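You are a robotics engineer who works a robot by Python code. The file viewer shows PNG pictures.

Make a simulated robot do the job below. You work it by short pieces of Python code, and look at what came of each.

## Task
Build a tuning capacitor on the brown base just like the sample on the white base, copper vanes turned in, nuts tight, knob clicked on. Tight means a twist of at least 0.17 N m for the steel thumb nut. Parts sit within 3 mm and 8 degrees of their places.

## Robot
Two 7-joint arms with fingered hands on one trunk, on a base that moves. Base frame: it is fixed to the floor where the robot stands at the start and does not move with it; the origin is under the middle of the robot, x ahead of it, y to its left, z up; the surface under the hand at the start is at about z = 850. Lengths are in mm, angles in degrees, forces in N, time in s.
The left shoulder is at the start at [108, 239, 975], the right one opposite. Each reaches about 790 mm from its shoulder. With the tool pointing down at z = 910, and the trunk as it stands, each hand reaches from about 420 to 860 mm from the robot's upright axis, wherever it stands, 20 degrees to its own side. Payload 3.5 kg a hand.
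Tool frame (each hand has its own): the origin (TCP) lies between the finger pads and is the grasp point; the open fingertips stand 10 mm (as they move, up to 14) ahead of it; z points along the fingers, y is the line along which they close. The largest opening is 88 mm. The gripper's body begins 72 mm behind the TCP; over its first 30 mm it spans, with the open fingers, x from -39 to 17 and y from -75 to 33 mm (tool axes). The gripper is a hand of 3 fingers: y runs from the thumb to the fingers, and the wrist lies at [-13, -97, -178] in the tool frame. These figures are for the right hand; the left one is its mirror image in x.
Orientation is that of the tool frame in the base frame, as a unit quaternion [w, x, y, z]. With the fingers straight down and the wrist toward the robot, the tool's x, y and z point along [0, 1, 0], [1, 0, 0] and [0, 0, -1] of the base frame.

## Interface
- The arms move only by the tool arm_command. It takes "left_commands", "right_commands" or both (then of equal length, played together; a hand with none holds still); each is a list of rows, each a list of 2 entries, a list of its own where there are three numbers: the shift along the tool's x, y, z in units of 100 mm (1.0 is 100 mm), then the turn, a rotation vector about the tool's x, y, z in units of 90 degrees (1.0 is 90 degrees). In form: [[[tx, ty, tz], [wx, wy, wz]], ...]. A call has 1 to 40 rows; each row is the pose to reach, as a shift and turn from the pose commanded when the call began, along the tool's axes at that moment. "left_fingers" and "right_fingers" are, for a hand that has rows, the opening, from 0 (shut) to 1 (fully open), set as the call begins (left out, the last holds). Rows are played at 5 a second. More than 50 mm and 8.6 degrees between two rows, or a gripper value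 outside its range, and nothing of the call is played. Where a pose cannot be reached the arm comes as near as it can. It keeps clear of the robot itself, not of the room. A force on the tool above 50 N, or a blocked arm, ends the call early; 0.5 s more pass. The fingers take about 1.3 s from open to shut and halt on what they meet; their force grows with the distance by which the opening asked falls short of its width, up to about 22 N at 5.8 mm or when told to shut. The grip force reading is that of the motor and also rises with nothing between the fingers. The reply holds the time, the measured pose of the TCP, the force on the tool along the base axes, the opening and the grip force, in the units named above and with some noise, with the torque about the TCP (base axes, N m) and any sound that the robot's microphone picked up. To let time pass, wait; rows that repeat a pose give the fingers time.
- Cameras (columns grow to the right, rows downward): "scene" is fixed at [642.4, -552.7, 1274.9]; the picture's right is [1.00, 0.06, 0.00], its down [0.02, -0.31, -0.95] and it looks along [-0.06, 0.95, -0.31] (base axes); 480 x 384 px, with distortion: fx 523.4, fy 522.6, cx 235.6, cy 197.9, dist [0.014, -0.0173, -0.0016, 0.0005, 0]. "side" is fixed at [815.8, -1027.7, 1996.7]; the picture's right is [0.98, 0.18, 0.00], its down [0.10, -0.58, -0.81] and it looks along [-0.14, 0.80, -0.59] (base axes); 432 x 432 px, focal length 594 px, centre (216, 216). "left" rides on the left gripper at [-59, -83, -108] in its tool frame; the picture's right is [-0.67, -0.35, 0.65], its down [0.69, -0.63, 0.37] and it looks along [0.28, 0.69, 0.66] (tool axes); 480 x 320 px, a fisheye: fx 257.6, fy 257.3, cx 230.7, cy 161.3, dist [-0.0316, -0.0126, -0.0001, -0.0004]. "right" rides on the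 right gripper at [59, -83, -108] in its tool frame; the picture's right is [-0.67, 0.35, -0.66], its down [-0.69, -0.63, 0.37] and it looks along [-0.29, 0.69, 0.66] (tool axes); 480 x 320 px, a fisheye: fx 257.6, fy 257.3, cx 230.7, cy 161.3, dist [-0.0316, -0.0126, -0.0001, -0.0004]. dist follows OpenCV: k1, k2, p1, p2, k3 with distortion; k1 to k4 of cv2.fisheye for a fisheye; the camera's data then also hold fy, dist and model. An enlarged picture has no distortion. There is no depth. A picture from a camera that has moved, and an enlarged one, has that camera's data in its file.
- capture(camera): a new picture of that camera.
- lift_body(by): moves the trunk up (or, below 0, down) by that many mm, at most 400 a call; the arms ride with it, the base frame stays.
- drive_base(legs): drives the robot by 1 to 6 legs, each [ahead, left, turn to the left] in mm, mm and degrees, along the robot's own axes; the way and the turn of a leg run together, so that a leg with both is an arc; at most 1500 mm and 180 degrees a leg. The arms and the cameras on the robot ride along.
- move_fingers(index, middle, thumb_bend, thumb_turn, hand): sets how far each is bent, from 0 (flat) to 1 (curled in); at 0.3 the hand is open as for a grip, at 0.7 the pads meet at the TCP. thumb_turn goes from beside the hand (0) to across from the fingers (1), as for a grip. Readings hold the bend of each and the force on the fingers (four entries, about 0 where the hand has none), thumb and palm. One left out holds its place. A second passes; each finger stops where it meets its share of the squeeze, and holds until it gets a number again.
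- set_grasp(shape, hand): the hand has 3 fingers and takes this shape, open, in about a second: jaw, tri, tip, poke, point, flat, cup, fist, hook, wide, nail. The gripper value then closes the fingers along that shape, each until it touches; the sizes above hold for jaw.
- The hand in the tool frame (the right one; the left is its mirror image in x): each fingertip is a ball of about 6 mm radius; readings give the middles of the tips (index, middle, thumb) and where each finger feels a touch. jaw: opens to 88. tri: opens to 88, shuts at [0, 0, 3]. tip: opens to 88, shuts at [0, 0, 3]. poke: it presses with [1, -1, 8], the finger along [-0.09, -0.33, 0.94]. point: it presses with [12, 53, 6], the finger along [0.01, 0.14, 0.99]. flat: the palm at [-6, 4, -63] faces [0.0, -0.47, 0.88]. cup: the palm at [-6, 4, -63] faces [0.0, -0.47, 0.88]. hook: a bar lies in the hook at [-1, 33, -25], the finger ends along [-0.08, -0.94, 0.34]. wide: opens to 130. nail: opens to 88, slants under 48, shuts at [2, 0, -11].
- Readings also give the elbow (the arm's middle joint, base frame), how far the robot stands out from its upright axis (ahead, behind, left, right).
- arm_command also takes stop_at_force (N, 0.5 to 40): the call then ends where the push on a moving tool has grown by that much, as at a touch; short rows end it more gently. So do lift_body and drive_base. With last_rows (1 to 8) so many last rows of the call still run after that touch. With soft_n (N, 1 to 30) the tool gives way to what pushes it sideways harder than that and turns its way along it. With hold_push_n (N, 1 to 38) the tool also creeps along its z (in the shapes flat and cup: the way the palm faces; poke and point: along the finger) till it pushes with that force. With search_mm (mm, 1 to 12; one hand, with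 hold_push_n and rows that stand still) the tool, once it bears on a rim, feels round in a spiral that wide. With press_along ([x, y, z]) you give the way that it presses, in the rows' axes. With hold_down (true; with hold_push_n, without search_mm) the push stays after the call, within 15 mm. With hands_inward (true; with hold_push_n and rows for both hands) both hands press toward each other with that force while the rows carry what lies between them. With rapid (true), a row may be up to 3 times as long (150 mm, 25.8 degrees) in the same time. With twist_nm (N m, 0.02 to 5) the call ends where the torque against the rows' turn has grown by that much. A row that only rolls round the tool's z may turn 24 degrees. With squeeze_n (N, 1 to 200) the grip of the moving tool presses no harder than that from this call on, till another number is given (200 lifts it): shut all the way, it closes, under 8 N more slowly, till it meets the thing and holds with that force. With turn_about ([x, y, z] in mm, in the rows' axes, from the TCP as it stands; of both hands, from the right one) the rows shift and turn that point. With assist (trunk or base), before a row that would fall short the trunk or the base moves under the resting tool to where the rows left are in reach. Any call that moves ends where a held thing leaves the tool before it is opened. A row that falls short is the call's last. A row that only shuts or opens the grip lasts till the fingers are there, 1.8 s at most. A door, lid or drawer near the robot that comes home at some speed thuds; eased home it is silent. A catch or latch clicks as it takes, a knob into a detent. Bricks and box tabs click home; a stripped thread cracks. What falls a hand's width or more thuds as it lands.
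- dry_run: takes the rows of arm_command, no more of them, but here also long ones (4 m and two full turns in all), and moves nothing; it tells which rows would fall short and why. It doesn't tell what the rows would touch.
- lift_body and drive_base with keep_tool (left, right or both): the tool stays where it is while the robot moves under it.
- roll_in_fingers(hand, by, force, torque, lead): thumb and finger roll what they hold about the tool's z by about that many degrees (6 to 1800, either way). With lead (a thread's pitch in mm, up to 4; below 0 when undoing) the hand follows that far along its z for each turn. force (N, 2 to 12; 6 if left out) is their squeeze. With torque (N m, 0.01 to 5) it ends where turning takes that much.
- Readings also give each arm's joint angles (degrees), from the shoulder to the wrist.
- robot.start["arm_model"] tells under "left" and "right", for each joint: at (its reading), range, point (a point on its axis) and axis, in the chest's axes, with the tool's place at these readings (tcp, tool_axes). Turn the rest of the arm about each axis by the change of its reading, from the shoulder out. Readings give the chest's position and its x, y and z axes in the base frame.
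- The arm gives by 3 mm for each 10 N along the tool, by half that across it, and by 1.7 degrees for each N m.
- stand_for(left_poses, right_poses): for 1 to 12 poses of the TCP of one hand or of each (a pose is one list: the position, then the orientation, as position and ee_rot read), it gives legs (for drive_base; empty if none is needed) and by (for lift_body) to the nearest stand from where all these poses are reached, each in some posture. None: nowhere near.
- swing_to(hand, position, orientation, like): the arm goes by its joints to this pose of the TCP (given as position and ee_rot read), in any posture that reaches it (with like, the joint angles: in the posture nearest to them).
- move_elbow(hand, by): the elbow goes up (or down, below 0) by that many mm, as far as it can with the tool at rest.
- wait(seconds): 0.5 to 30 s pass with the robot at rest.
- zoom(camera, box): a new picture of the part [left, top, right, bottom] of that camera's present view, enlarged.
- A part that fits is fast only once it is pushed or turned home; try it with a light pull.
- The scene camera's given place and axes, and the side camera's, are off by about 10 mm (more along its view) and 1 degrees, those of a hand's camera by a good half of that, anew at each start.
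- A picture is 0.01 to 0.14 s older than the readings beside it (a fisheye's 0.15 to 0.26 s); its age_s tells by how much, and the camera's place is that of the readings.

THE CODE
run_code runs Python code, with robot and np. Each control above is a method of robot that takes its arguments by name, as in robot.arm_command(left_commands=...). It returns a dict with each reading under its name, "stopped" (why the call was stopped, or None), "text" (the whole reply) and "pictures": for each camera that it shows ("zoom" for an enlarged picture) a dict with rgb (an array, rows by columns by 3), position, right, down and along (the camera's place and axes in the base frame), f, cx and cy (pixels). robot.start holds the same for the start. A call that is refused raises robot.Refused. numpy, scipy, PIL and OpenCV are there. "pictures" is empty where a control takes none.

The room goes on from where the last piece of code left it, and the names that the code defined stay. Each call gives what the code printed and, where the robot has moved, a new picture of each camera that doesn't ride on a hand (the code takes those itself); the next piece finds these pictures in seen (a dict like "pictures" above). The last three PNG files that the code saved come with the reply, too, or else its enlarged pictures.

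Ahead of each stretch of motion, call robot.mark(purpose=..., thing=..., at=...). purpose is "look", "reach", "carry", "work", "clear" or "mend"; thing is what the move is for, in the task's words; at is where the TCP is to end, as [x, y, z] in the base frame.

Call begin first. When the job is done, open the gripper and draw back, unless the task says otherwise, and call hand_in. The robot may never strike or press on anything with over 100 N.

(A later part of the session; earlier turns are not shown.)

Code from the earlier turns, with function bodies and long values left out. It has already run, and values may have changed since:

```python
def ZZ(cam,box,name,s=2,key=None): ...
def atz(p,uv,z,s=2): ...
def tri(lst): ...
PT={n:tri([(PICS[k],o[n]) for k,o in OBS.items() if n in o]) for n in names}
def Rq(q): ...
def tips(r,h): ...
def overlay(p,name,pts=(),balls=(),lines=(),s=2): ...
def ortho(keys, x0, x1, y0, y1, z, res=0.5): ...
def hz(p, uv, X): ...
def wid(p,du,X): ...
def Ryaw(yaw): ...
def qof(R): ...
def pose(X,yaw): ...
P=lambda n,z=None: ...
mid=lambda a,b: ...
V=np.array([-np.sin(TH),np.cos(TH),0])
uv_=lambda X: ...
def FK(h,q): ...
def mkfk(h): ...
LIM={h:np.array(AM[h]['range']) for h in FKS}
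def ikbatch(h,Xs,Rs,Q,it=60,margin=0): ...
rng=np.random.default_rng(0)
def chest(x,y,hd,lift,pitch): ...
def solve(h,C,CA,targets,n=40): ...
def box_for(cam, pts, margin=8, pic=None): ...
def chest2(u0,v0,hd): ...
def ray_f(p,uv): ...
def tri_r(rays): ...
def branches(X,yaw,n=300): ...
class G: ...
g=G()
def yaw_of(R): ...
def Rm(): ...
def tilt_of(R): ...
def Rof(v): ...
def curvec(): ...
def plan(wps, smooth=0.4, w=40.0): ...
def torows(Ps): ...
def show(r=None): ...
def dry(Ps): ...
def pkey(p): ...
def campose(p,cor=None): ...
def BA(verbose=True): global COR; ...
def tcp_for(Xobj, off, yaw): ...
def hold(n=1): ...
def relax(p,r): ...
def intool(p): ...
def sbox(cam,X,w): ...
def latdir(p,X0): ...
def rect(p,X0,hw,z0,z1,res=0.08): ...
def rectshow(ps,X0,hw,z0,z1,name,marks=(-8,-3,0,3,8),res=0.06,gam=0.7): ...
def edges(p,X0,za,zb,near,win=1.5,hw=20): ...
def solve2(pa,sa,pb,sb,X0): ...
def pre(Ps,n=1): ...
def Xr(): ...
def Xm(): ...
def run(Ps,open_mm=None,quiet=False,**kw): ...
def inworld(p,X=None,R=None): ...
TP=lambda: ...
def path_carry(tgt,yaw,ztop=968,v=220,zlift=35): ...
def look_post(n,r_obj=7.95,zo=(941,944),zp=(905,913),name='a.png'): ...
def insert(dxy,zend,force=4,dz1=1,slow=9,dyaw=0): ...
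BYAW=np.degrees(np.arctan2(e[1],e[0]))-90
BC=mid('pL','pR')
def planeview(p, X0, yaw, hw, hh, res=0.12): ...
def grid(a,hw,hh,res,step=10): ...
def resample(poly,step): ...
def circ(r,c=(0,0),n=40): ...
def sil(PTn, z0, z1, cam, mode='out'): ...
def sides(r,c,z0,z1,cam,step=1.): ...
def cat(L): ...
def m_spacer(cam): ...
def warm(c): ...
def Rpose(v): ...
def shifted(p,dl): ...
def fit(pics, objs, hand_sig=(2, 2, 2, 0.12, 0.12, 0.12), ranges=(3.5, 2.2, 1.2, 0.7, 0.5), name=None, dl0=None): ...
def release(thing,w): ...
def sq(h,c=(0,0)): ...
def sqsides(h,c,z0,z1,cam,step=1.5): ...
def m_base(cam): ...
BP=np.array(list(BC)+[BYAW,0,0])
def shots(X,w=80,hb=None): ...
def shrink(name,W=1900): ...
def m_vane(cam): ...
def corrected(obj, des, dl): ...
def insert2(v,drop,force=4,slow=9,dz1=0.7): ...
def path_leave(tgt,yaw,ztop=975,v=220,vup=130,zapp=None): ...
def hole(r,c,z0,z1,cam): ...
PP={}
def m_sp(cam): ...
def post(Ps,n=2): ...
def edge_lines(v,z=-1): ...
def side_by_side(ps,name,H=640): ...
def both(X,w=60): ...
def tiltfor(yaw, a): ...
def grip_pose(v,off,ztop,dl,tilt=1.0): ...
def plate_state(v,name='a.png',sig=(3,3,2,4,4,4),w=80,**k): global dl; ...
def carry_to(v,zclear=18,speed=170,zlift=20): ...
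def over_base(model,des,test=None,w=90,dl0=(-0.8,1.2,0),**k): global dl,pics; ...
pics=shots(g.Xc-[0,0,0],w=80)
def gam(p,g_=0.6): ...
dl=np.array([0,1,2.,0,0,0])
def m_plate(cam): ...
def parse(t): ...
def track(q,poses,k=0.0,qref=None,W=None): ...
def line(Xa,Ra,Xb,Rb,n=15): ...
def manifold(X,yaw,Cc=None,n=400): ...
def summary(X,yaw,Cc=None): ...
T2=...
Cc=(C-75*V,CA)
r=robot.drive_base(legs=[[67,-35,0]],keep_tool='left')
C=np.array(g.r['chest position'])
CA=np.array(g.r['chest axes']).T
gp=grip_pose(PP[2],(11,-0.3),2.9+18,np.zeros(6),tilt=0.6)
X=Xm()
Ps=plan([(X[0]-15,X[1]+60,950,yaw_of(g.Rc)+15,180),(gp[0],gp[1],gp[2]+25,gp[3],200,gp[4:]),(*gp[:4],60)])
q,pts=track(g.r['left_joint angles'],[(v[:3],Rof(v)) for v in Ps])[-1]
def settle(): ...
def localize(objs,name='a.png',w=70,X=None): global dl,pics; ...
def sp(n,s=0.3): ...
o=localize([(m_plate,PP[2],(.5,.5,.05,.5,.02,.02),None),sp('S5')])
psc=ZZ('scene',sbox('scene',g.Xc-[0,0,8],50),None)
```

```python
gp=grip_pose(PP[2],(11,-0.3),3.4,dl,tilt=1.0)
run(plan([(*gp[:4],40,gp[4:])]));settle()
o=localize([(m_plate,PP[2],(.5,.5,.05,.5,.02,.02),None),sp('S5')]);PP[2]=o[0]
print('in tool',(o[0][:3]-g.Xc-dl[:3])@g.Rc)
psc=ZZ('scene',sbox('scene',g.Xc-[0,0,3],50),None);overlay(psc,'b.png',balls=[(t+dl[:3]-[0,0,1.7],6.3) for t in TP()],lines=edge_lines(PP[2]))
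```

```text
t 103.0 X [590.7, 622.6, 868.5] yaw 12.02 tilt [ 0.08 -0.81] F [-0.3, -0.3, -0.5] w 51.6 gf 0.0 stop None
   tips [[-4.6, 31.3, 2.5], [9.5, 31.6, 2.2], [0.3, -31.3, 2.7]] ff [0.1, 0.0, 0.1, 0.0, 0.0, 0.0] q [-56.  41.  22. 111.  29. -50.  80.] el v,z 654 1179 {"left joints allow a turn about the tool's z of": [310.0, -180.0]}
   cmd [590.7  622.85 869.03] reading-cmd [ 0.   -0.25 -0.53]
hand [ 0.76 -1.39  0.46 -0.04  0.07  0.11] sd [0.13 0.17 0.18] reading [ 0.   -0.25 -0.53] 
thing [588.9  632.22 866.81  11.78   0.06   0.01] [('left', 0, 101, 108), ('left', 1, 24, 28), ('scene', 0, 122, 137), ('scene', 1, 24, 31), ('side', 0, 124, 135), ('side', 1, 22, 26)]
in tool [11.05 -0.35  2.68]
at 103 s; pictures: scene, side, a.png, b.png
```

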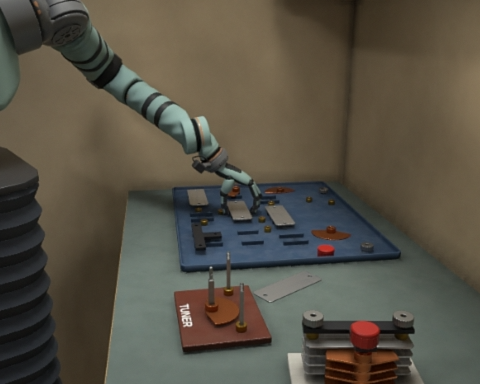

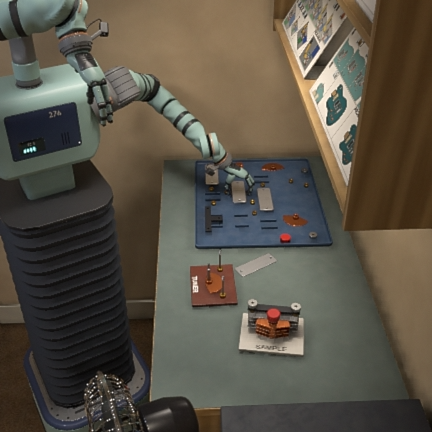

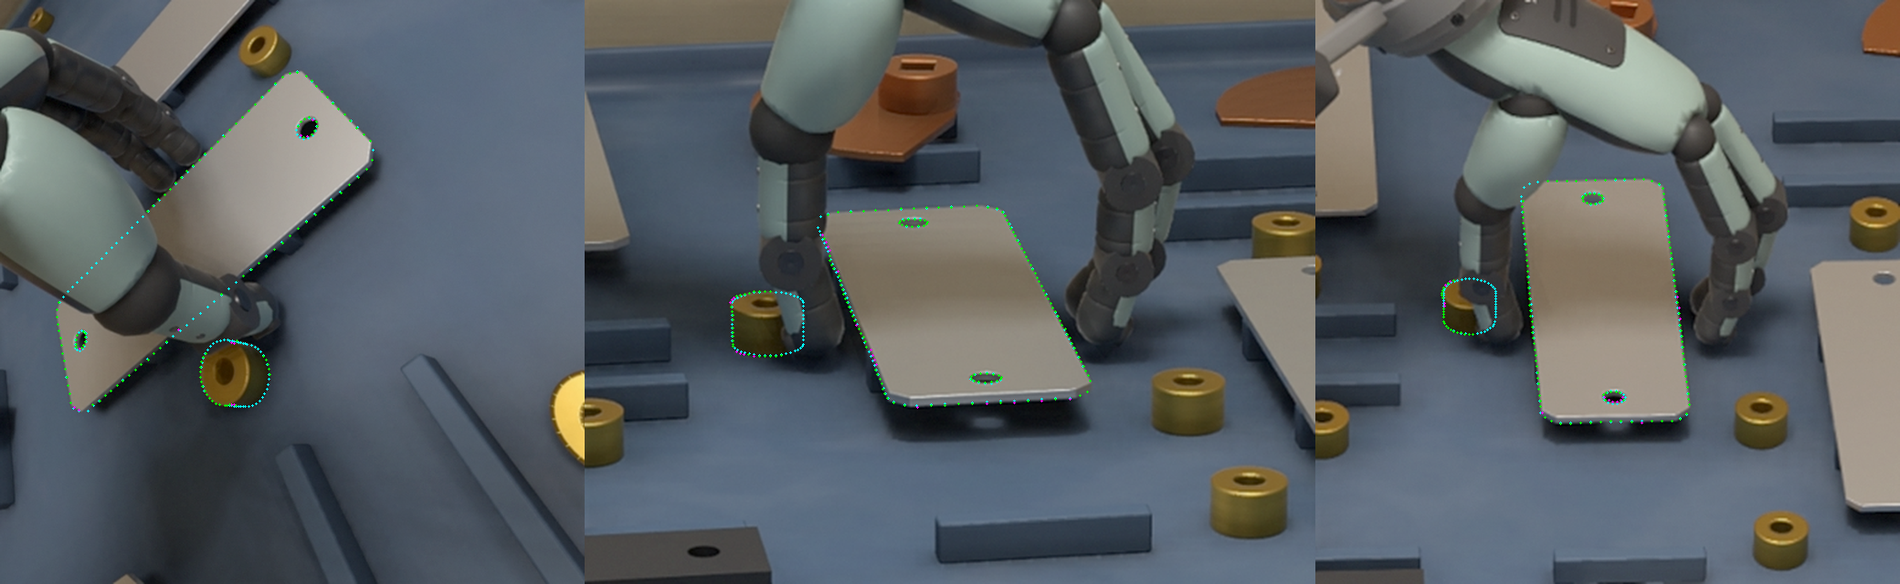

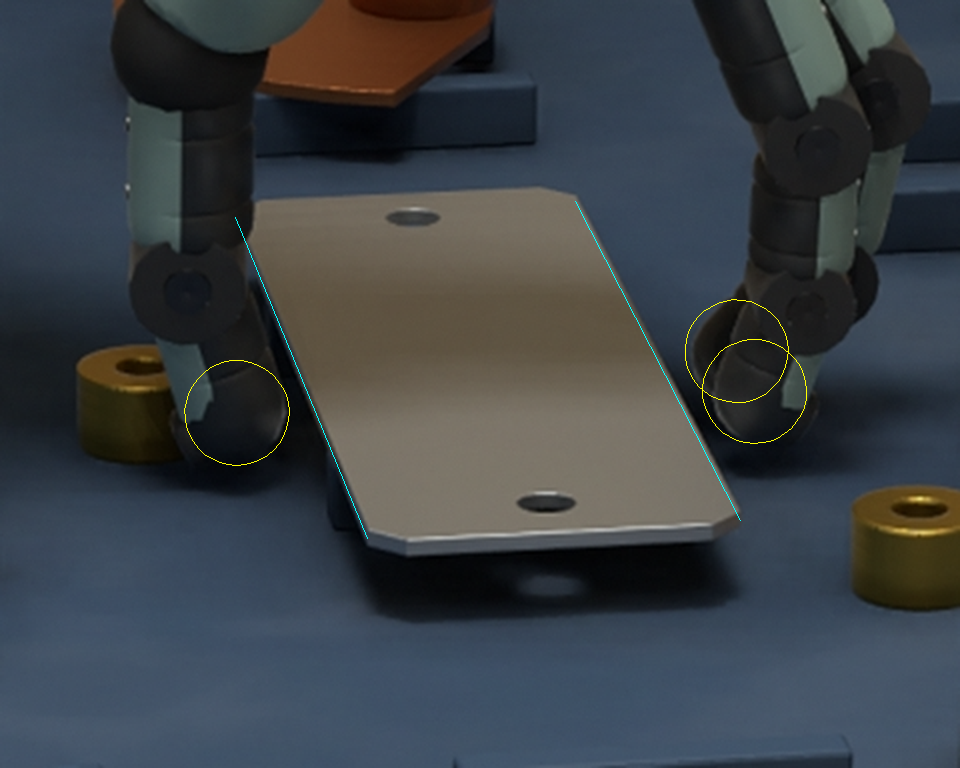

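```python
import inspect
show()
pl=plate_state(PP[2])
print(g.Xc,dl)
```

```text
t 103.5 X [590.7, 622.6, 868.5] yaw 12.02 tilt [ 0.08 -0.81] F [0.0, 0.2, 0.8] w 51.6 gf 0.1 stop None
   tips [[-4.6, 31.3, 2.5], [9.5, 31.6, 2.2], [0.3, -31.3, 2.7]] ff [0.0, 0.1, 0.0, 0.0, 0.0, 0.0] q [-56.  41.  22. 111.  29. -50.  80.] el v,z 654 1179 {'left_mean force': [0.17, 0.28, 0.08], 'right_mean force': [0.51, 0.04, -0.32]}
plate [588.97 632.25 866.78  11.84   0.12   0.31] hand [-0.13 -1.63  0.8 ] [('left', 0, 91, 110), ('scene', 0, 124, 139), ('side', 0, 119, 132)]
   in tool [11.12  0.64  3.07]
[590.7  622.85 869.03] [-0.13 -1.63  0.8  -0.05 -0.08 -0.02]
at 103 s; pictures: a.png
```

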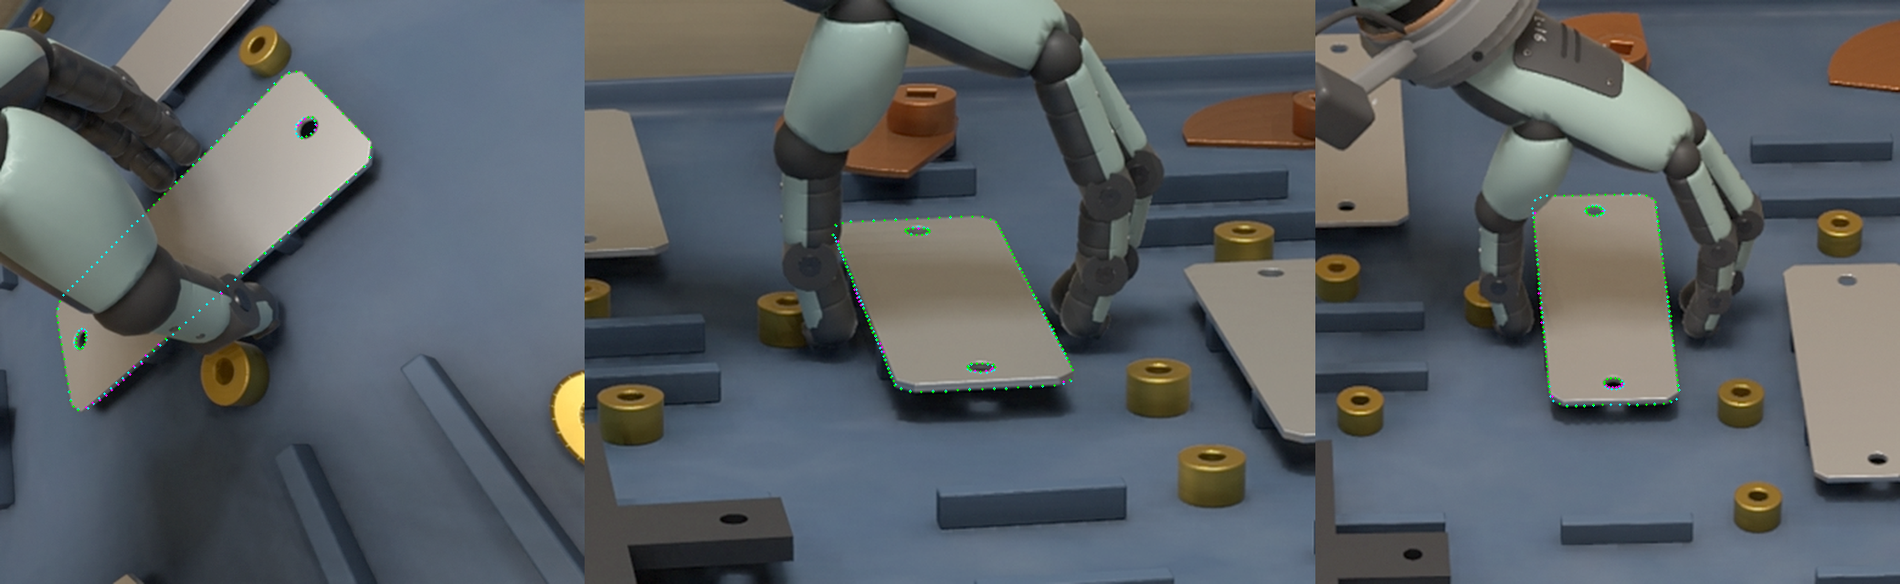

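```python
robot.mark(purpose='reach',thing='stator plate',at=list(Xm()+[0,0,0.5]))
v=curvec();v[2]+=0.5
run(np.repeat([v],6,0),open_mm=38,squeeze_n=7)
pl=plate_state(PP[2])
```

```text
t 105.6 X [590.5, 622.6, 869.4] yaw 12.02 tilt [ 0.08 -0.81] F [-0.5, 0.4, 0.4] w 39.2 gf 6.7 stop None
   tips [[-5.3, 25.7, 4.1], [8.6, 26.2, 3.0], [-0.1, -26.6, 2.4]] ff [3.7, 2.4, 0.1, 0.0, 6.2, 0.1] q [-56.  41.  22. 111.  29. -50.  80.] el v,z 654 1179 {'left_mean force': [0.06, 0.16, -0.02], 'left_touch': [[-4.7, 22.5, 4.0], [9.0, 22.3, 2.8], [0.5, -22.0, 2.4]], 'right_mean force': [0.06, -0.11, 0.03], "left joints allow a turn about the tool's z of": [40.0, -180.0]}
   cmd [590.7  622.85 869.53] reading-cmd [-0.2  -0.25 -0.13]
plate [588.64 632.65 867.01  12.16  -0.1   -0.75] hand [ 0.57 -1.26  0.67] [('left', 0, 102, 111), ('scene', 0, 103, 115), ('side', 0, 118, 131)]
   in tool [11.35 -0.37  3.19]
at 106 s; pictures: scene, side, a.png
```

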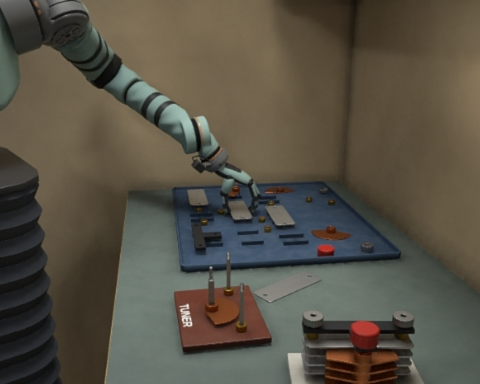

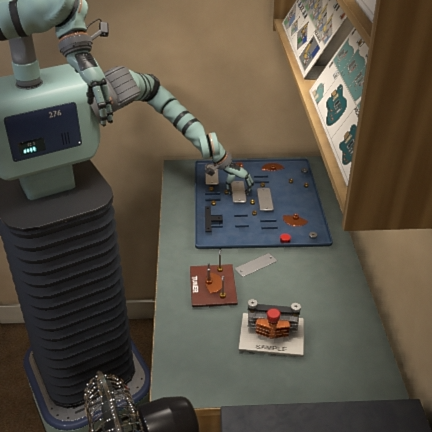

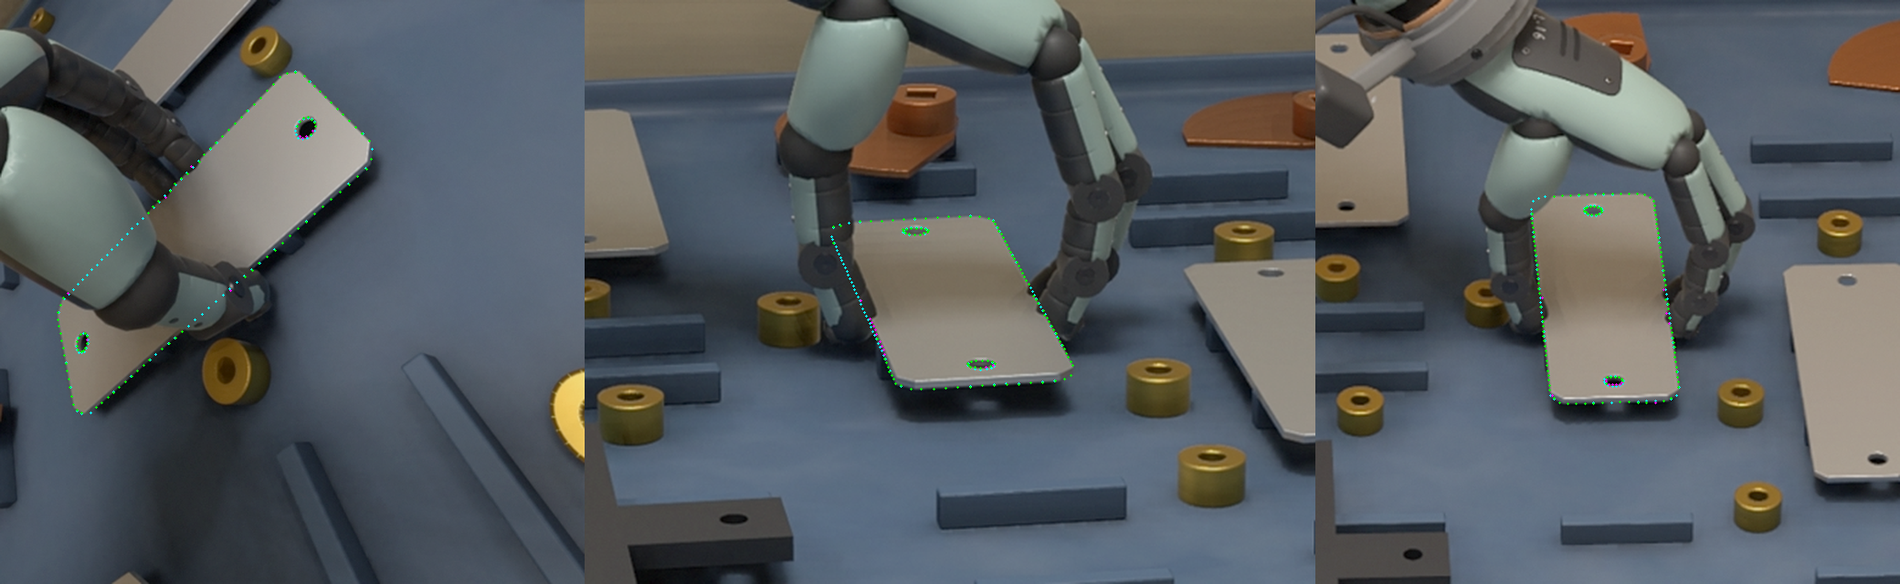

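```python
X=Xm()
robot.mark(purpose='carry',thing='stator plate',at=[X[0],X[1],X[2]+12])
run(post(plan([(X[0],X[1],X[2]+12,None,25)]),2))
pl2=plate_state(pl+[0,0,12,0,0,0])
```

```text
t 107.5 X [590.4, 621.3, 880.2] yaw 12.02 tilt [ 0.08 -0.81] F [-0.2, -0.5, 0.1] w 39.5 gf 6.0 stop None
   tips [[-5.6, 25.3, 3.2], [8.6, 26.2, 3.0], [-0.1, -26.6, 2.4]] ff [4.0, 2.2, 0.0, 0.0, 6.2, 0.1] q [-58.  42.  23. 113.  31. -51.  80.] el v,z 660 1189 {'left_mean force': [0.06, 0.21, -0.29], 'left_touch': [[-4.8, 22.1, 3.2], [9.1, 21.9, 3.8], [-0.4, -21.5, 2.7]], 'right_mean force': [0.28, 0.08, 0.3], "left joints allow a turn about the tool's z of": [30.0, -180.0]}
   cmd [590.7  622.85 881.53] reading-cmd [-0.3  -1.55 -1.33]
plate [588.7  633.04 878.89  12.46  -1.4   -0.61] hand [ 0.54 -0.94 -0.23] [('left', 0, 81, 98), ('scene', 0, 104, 118), ('side', 0, 119, 132)]
   in tool [11.41 -0.25  2.41]
at 107 s; pictures: scene, side, a.png
```

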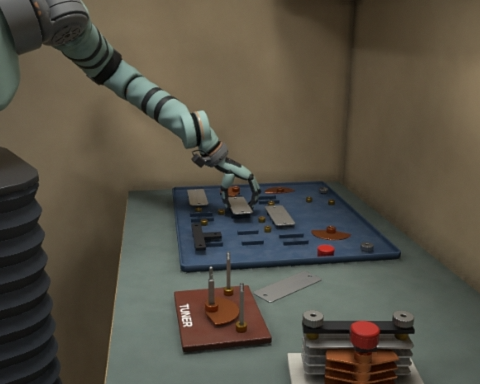

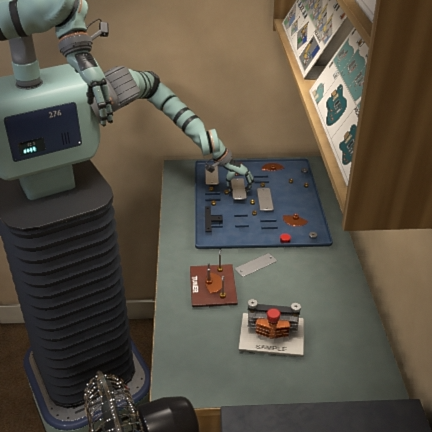

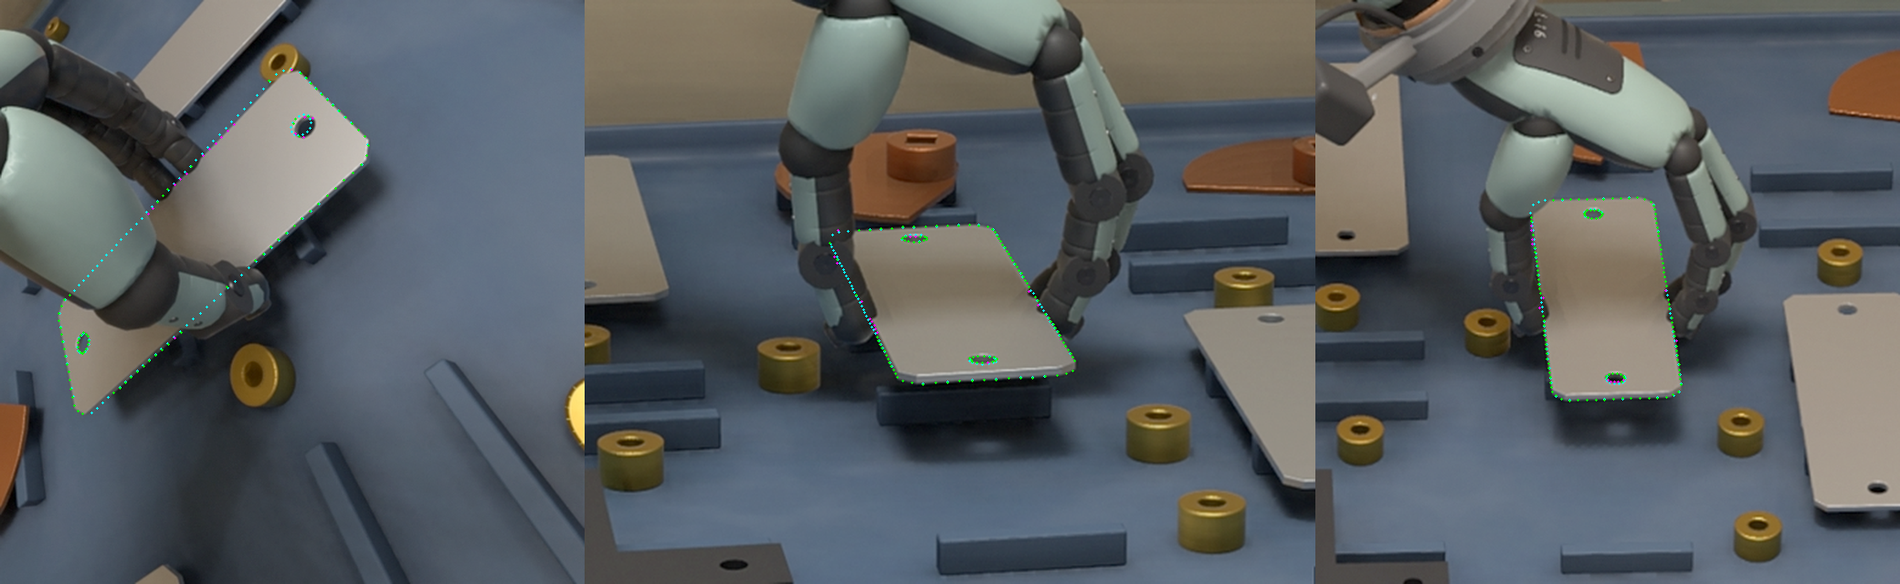

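```python
g.r=robot.wait(seconds=2);show()
pl3=plate_state(pl2)
```

```text
t 109.5 X [590.3, 621.3, 880.1] yaw 12.02 tilt [ 0.08 -0.81] F [0.5, -0.4, -0.9] w 39.5 gf 5.9 stop None
   tips [[-5.6, 25.3, 3.2], [8.6, 26.2, 3.0], [-0.1, -26.6, 2.4]] ff [3.6, 2.2, 0.1, 0.0, 5.6, 0.1] q [-58.  42.  23. 113.  31. -51.  80.] el v,z 660 1189 {'left_mean force': [0.07, -0.03, -0.24], 'left_touch': [[-4.3, 21.9, 2.3], [8.6, 22.5, 2.7], [-0.3, -21.8, 3.8]], 'right_mean force': [0.08, -0.08, 0.02]}
plate [588.65 633.18 878.73  12.5   -1.88  -1.15] hand [ 0.4  -0.87  0.88] [('left', 0, 101, 112), ('scene', 0, 105, 119), ('side', 0, 121, 134)]
   in tool [11.47 -0.17  3.68]
at 109 s; pictures: scene, side, a.png
```

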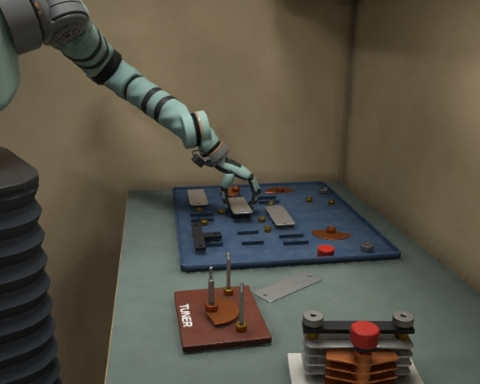

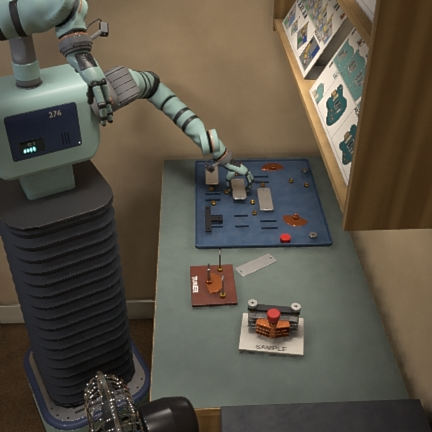

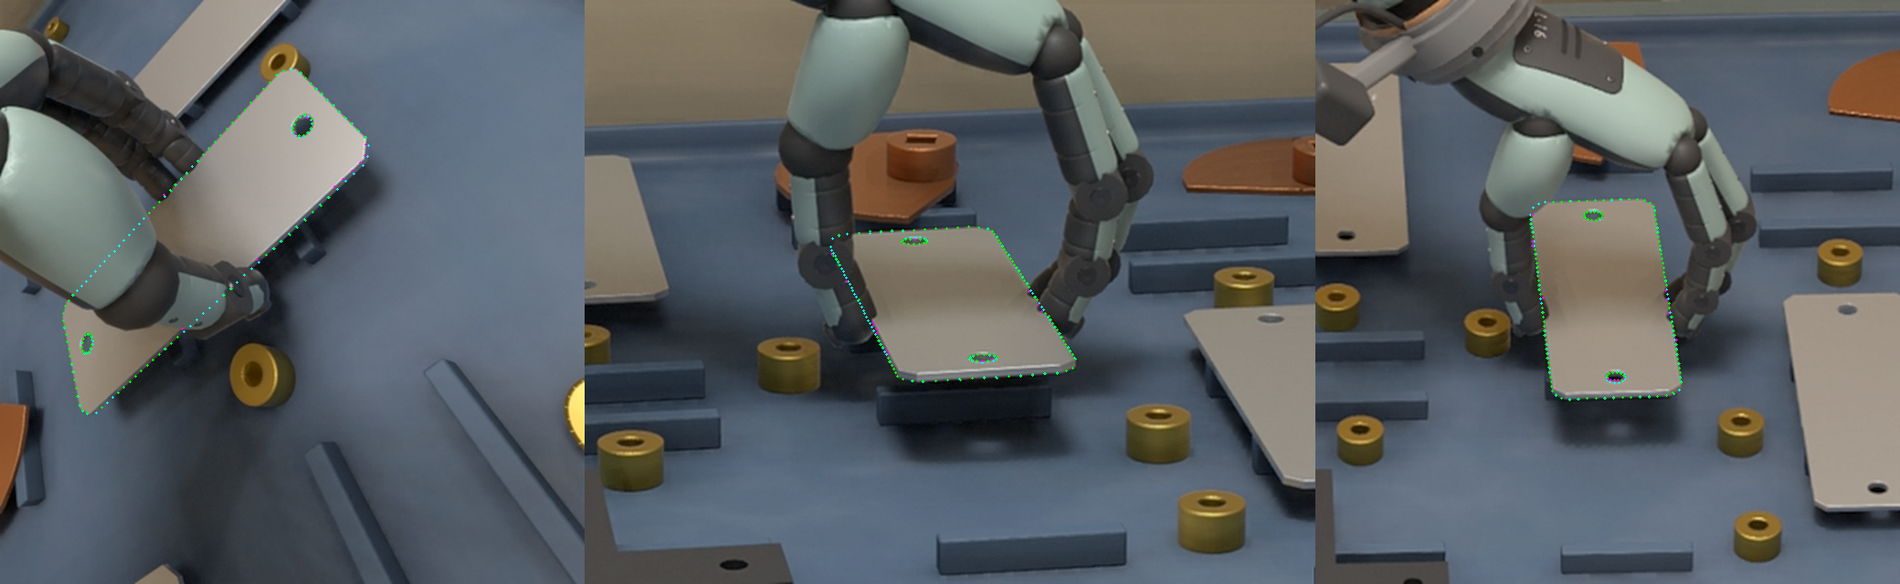

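```python
des=np.array([BC[0],BC[1],943.0,BYAW,0,0])
pred=pl3.copy();pred[4:6]+=-1.0*np.array([np.cos(np.radians(12.5)),np.sin(np.radians(12.5))])
v=corrected(pred,des,dl);v[:3]+=dl[:3]-np.array([-0.8,1.5,0.3])
print(v)
def carry_plate(v,speed=140,zt=963):
    c=curvec();d=v[:2]-c[:2];L=np.linalg.norm(d)
    f2=max(0.05,(L-165)/L);f1=max(0.02,(L-300)/L)
    a=c+(v-c)*f1;b=c+(v-c)*f2
    return post(plan([(a[0],a[1],max(c[2]+12,900),a[3],speed*0.9,a[4:6]),(b[0],b[1],zt,b[3],speed,v[4:6]),(v[0],v[1],zt,v[3],speed*0.9),(*v[:4],40)],smooth=0.5),2)
Ps=carry_plate(v);print(len(Ps),dry(Ps))
robot.mark(purpose='carry',thing='stator plate',at=list(v[:3]))
run(Ps);settle()
ob=over_base(m_plate,des)
print('in tool',(ob[:3]-g.Xc-dl[:3])@g.Rc,'des-ob',des-ob)
```

```text
[610.88 162.86 945.76  13.28   3.05   0.47]
25 every row is in reach
left fingertips at the last pose, as now bent (base frame): [[637.0, 164.0, 942.0], [634.0, 178.0, 942.0], [585.0, 157.0, 942.0]]
t 115.1 X [610.8, 162.9, 944.5] yaw 12.99 tilt [3.22 0.37] F [-0.5, 0.4, -1.2] w 39.5 gf 6.0 stop None
   tips [[-5.6, 25.3, 3.2], [8.6, 26.2, 3.0], [-0.1, -26.6, 2.4]] ff [3.5, 2.1, 0.0, 0.1, 5.6, 0.0] q [  18.   14.   -7.  104.   31. -138.  116.] el v,z 292 1018 {'left_mean force': [0.11, 0.05, -0.23], 'left_touch': [[-5.4, 21.5, 3.0], [8.3, 21.6, 3.9], [0.2, -21.4, 3.6]], 'right_mean force': [0.0, 0.08, 0.24], "left joints allow a turn about the tool's z of": [340.0, -80.0]}
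   cmd [610.88 162.86 945.76] reading-cmd [-0.08  0.04 -1.26]
thing [607.3  174.9  943.29  13.38  -1.25   2.14] sd [0.05 0.16 0.11 0.06 0.08 0.2 ] 
base [ 0.   -0.01 -0.01  0.06  0.   -0.  ] hand [-1.17  0.47  0.78] [('left', 0, 95, 110), ('left', 1, 101, 110), ('scene', 0, 80, 104), ('scene', 1, 88, 93), ('side', 0, 90, 115), ('side', 1, 101, 105)]
in tool [11.62  0.29  3.88] des-ob [-0.04  0.76 -0.29  0.64  1.25 -2.14]
at 116 s; pictures: scene, side, a.png
```

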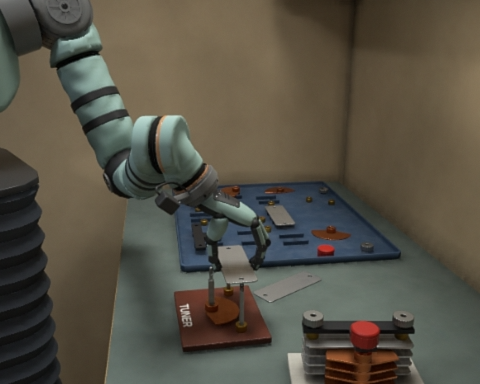

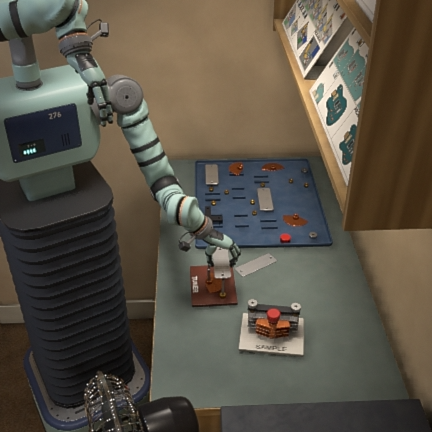

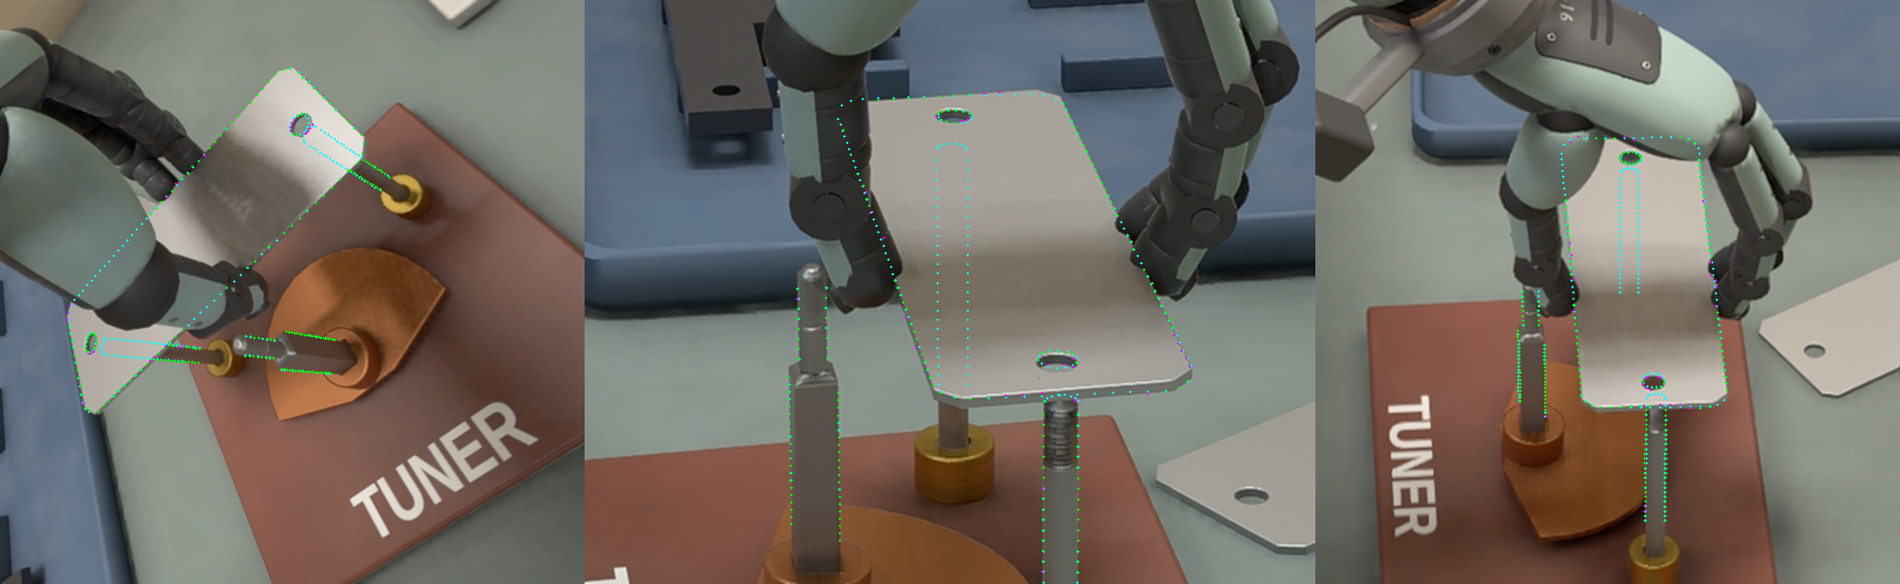

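```python
def multi_fit(pics,model,starts,test=None,dl0=(-1,0.5,0.7),sig=(3,3,2,3,4,4),extra=True,name='a.png',ranges=(2.2,1.2,0.7,0.5)):
    best=None
    for s in starts:
        objs=[(model,s,sig,test)]+([(m_base,BP,(.1,.1,.1,.1,.01,.01),None)] if extra else [])
        o,d,sd=fit(pics,objs,dl0=dl0,ranges=ranges)
        sc=sum(a[2] for a in g.fitinfo);print(sc,o[0],d[:3])
        if best is None or sc>best[0]: best=(sc,o[0],d)
    objs=[(model,best[1],sig,test)]+([(m_base,BP,(.1,.1,.1,.1,.01,.01),None)] if extra else [])
    o,d,sd=fit(pics,objs,dl0=best[2],ranges=(0.7,0.5),name=name);shrink(name);print('best',o[0],d[:3],g.fitinfo)
    return o[0],d
ob,dl=multi_fit(pics,m_plate,[ob+[0,0,dz,0,tx,0] for dz,tx in ((0,0),(0.5,-1),(0,-2),(0.8,-2),(-0.5,-1))])
print('in tool',(ob[:3]-g.Xc-dl[:3])@g.Rc,'des-ob',des-ob)
```

```text
555 [607.31 174.89 943.29  13.37  -1.25   2.16] [-1.16  0.48  0.78]
558 [607.31 174.9  943.28  13.38  -1.25   2.15] [-1.16  0.48  0.78]
556 [607.3  174.89 943.3   13.38  -1.25   2.15] [-1.16  0.47  0.79]
558 [607.31 174.93 943.29  13.37  -1.26   2.16] [-1.15  0.5   0.78]
561 [607.31 174.91 943.26  13.38  -1.23   2.18] [-1.16  0.49  0.74]
best [607.33 174.92 943.23  13.39  -1.23   2.23] [-1.14  0.5   0.71] [('left', 0, 93, 110), ('left', 1, 100, 109), ('scene', 0, 83, 105), ('scene', 1, 88, 93), ('side', 0, 92, 115), ('side', 1, 101, 105)]
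in tool [11.61  0.29  3.86] des-ob [-0.07  0.74 -0.23  0.64  1.23 -2.23]
at 116 s; pictures: a.png
```

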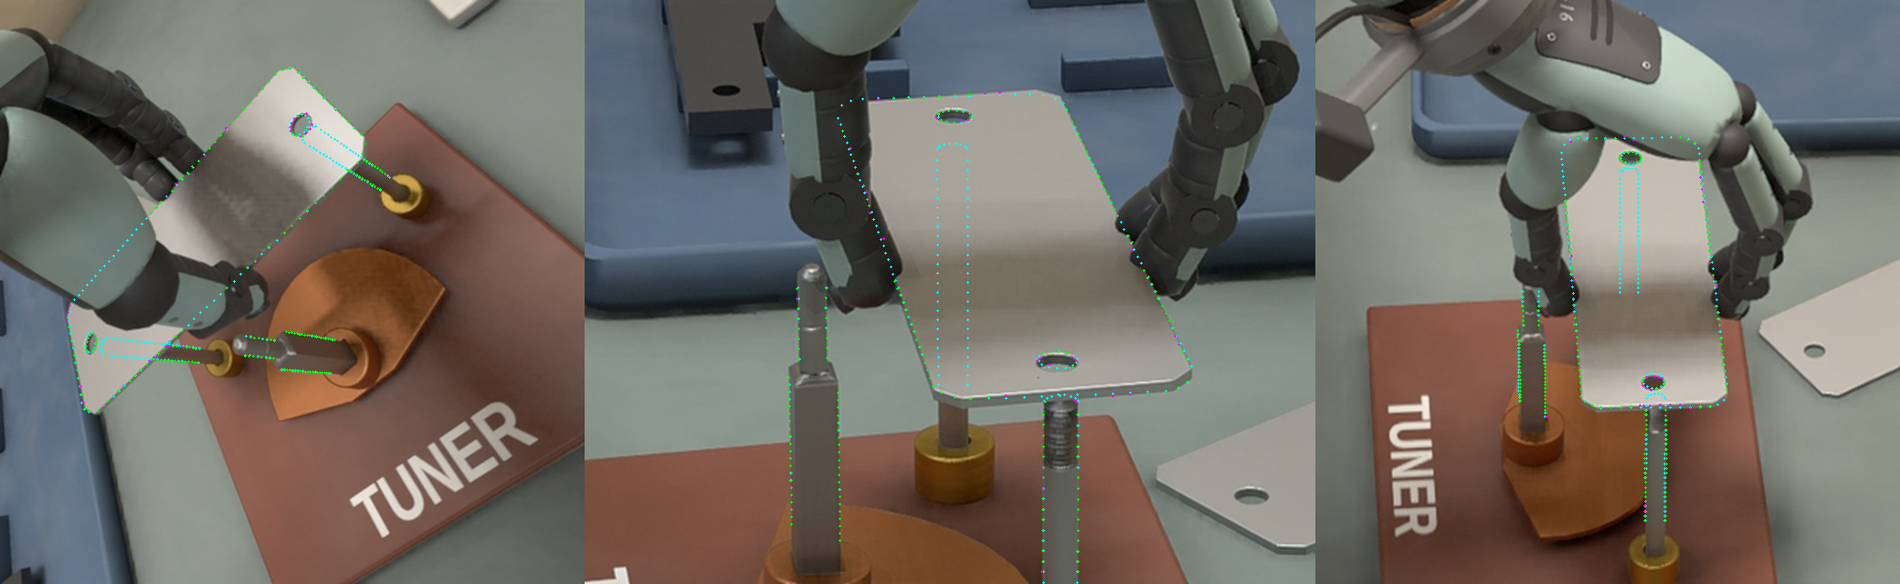

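```python
d2=des.copy();d2[2]=ob[2];d2[4]=0.3;d2[5]=1.2
v=corrected(ob,d2,dl);print(v,curvec())
robot.mark(purpose='carry',thing='stator plate',at=[v[0],v[1],v[2]-11])
Ps=plan([(v[0],v[1],v[2]-1.5,v[3],8,v[4:6]),(v[0],v[1],v[2]-11,None,12)],smooth=0.2,w=6)
r=robot.arm_command(left_commands=torows(Ps),stop_at_force=2.5);g.r=r;g.Rc=Rof(Ps[-1]);g.Xc=Ps[-1][:3].copy() if r['stopped'] is None else np.array([v[0],v[1],Xr()[2]]);show()
d3=d2.copy();d3[2]-=11
ob2=over_base(m_plate,d3,dl0=dl[:3])
print('in tool',(ob2[:3]-g.Xc-dl[:3])@g.Rc,'des-ob',d3-ob2)
```

```text
[610.89 163.55 945.49  13.87   4.6   -0.52] [610.88 162.86 945.76  13.27   3.05   0.47]
t 117.3 X [611.3, 163.5, 933.9] yaw 13.83 tilt [ 4.73 -0.65] F [0.7, -1.2, -0.3] w 39.5 gf 6.2 stop None
   tips [[-5.6, 25.3, 3.2], [8.6, 26.2, 3.0], [-0.1, -26.6, 2.4]] ff [3.4, 2.2, 0.0, 0.1, 5.6, 0.0] q [  18.   15.   -8.  102.   29. -137.  117.] el v,z 295 1019 {'left_touch': [[-4.2, 22.4, 2.9], [8.2, 22.4, 3.3], [0.6, -21.1, 3.5]], "left joints allow a turn about the tool's z of": [340.0, -80.0]}
thing [607.   176.45 932.64  14.15   0.38   0.95] sd [0.05 0.16 0.11 0.06 0.08 0.2 ] 
base [ 0.01 -0.04 -0.07  0.07 -0.   -0.  ] hand [-1.53  1.16  1.3 ] [('left', 0, 100, 112), ('left', 1, 90, 104), ('scene', 0, 79, 109), ('scene', 1, 96, 102), ('side', 0, 79, 109), ('side', 1, 92, 101)]
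in tool [11.69  0.43  4.07] des-ob [ 0.25 -0.79 -0.41 -0.12 -0.08  0.25]
at 117 s; pictures: scene, side, a.png
```

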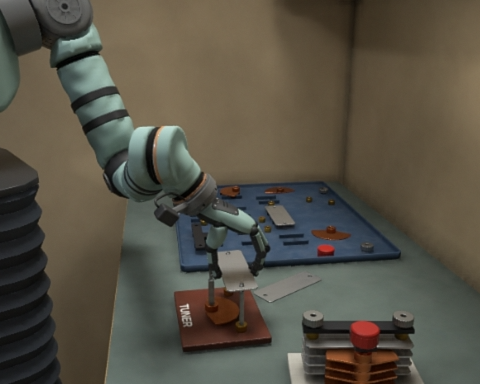

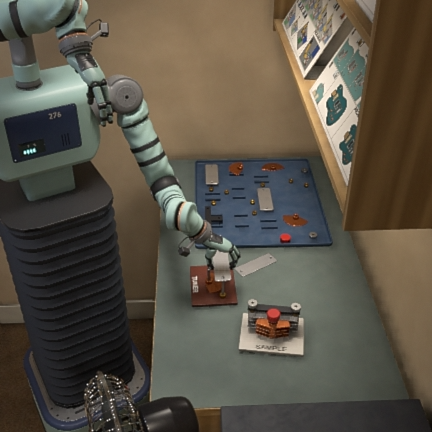

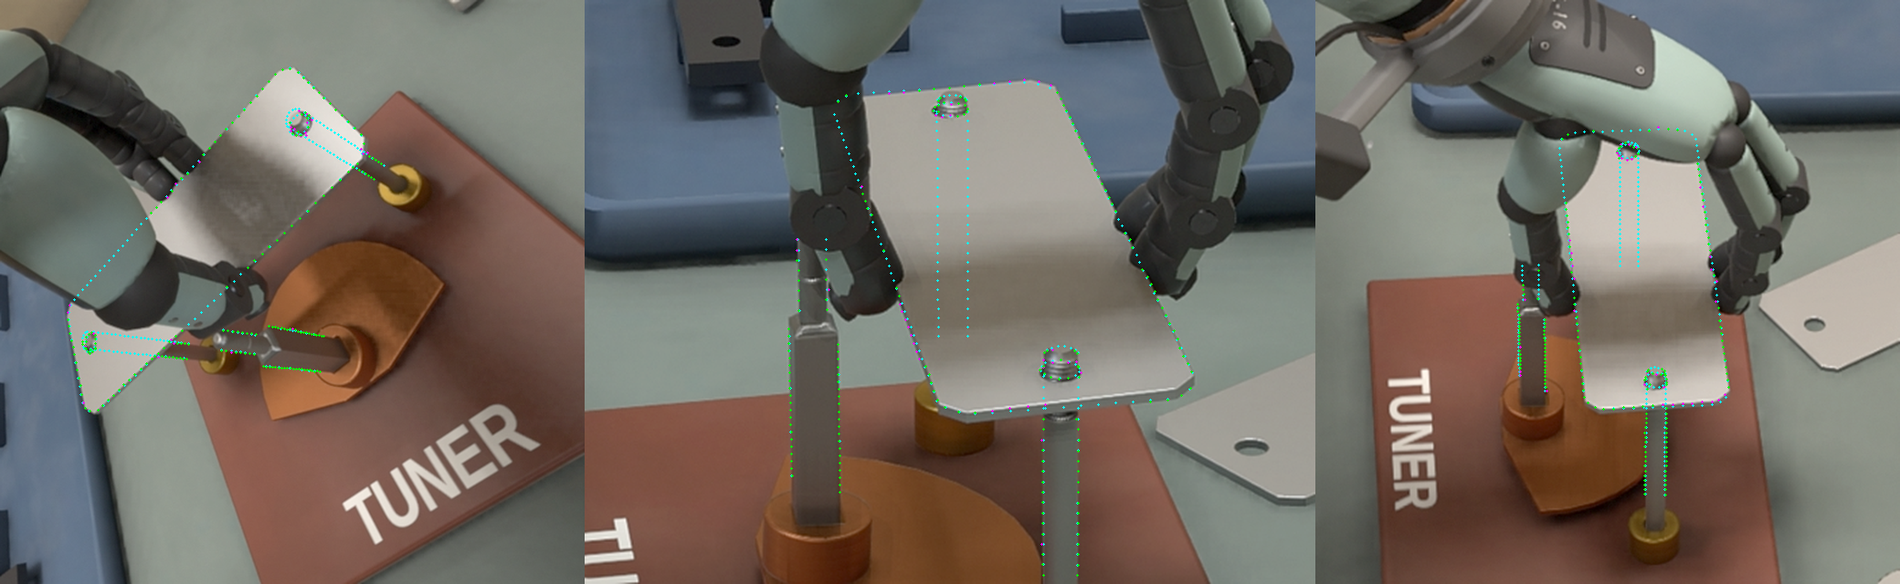

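```python
X=Xm()+[0.2,-0.6,0]
robot.mark(purpose='carry',thing='stator plate',at=[X[0],X[1],X[2]-44])
Ps=plan([(X[0],X[1],X[2]-4,None,20),(X[0],X[1],X[2]-44,None,25)],smooth=0.2)
r=robot.arm_command(left_commands=torows(Ps),stop_at_force=2.5);g.r=r;g.Xc=Ps[-1][:3].copy() if r['stopped'] is None else np.array([X[0],X[1],Xr()[2]]);show()
d3=d2.copy();d3[2]=g.Xc[2]-2
ob2=over_base(m_plate,d3,dl0=dl[:3])
print('in tool',(ob2[:3]-g.Xc-dl[:3])@g.Rc,'des-ob',d3-ob2)
```

```text
t 119.8 X [611.3, 163.0, 889.3] yaw 13.67 tilt [ 4.73 -0.66] F [0.0, 0.3, 0.2] w 39.5 gf 6.3 stop None
   tips [[-5.6, 25.3, 3.2], [8.6, 26.2, 3.0], [-0.1, -26.6, 2.4]] ff [3.5, 2.2, 0.0, 0.0, 5.5, 0.0] q [  17.   18.  -14.   95.   27. -127.  119.] el v,z 302 1022 {'left_touch': [[-5.2, 21.5, 3.2], [9.8, 21.9, 3.7], [-0.6, -21.9, 2.9]], "left joints allow a turn about the tool's z of": [330.0, -80.0]}
thing [607.11 175.72 887.13  14.08  -0.74  -1.51] sd [0.04 0.15 0.1  0.06 0.07 0.18] 
base [-0.03 -0.01 -0.01  0.03  0.    0.  ] hand [-1.33  0.88  0.72] [('left', 0, 88, 106), ('left', 1, 115, 118), ('scene', 0, 96, 108), ('scene', 1, 87, 93), ('side', 0, 99, 109), ('side', 1, 66, 77)]
in tool [11.83  0.15  5.  ] des-ob [ 0.15 -0.06  1.36 -0.06  1.04  2.71]
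at 120 s; pictures: scene, side, a.png
```

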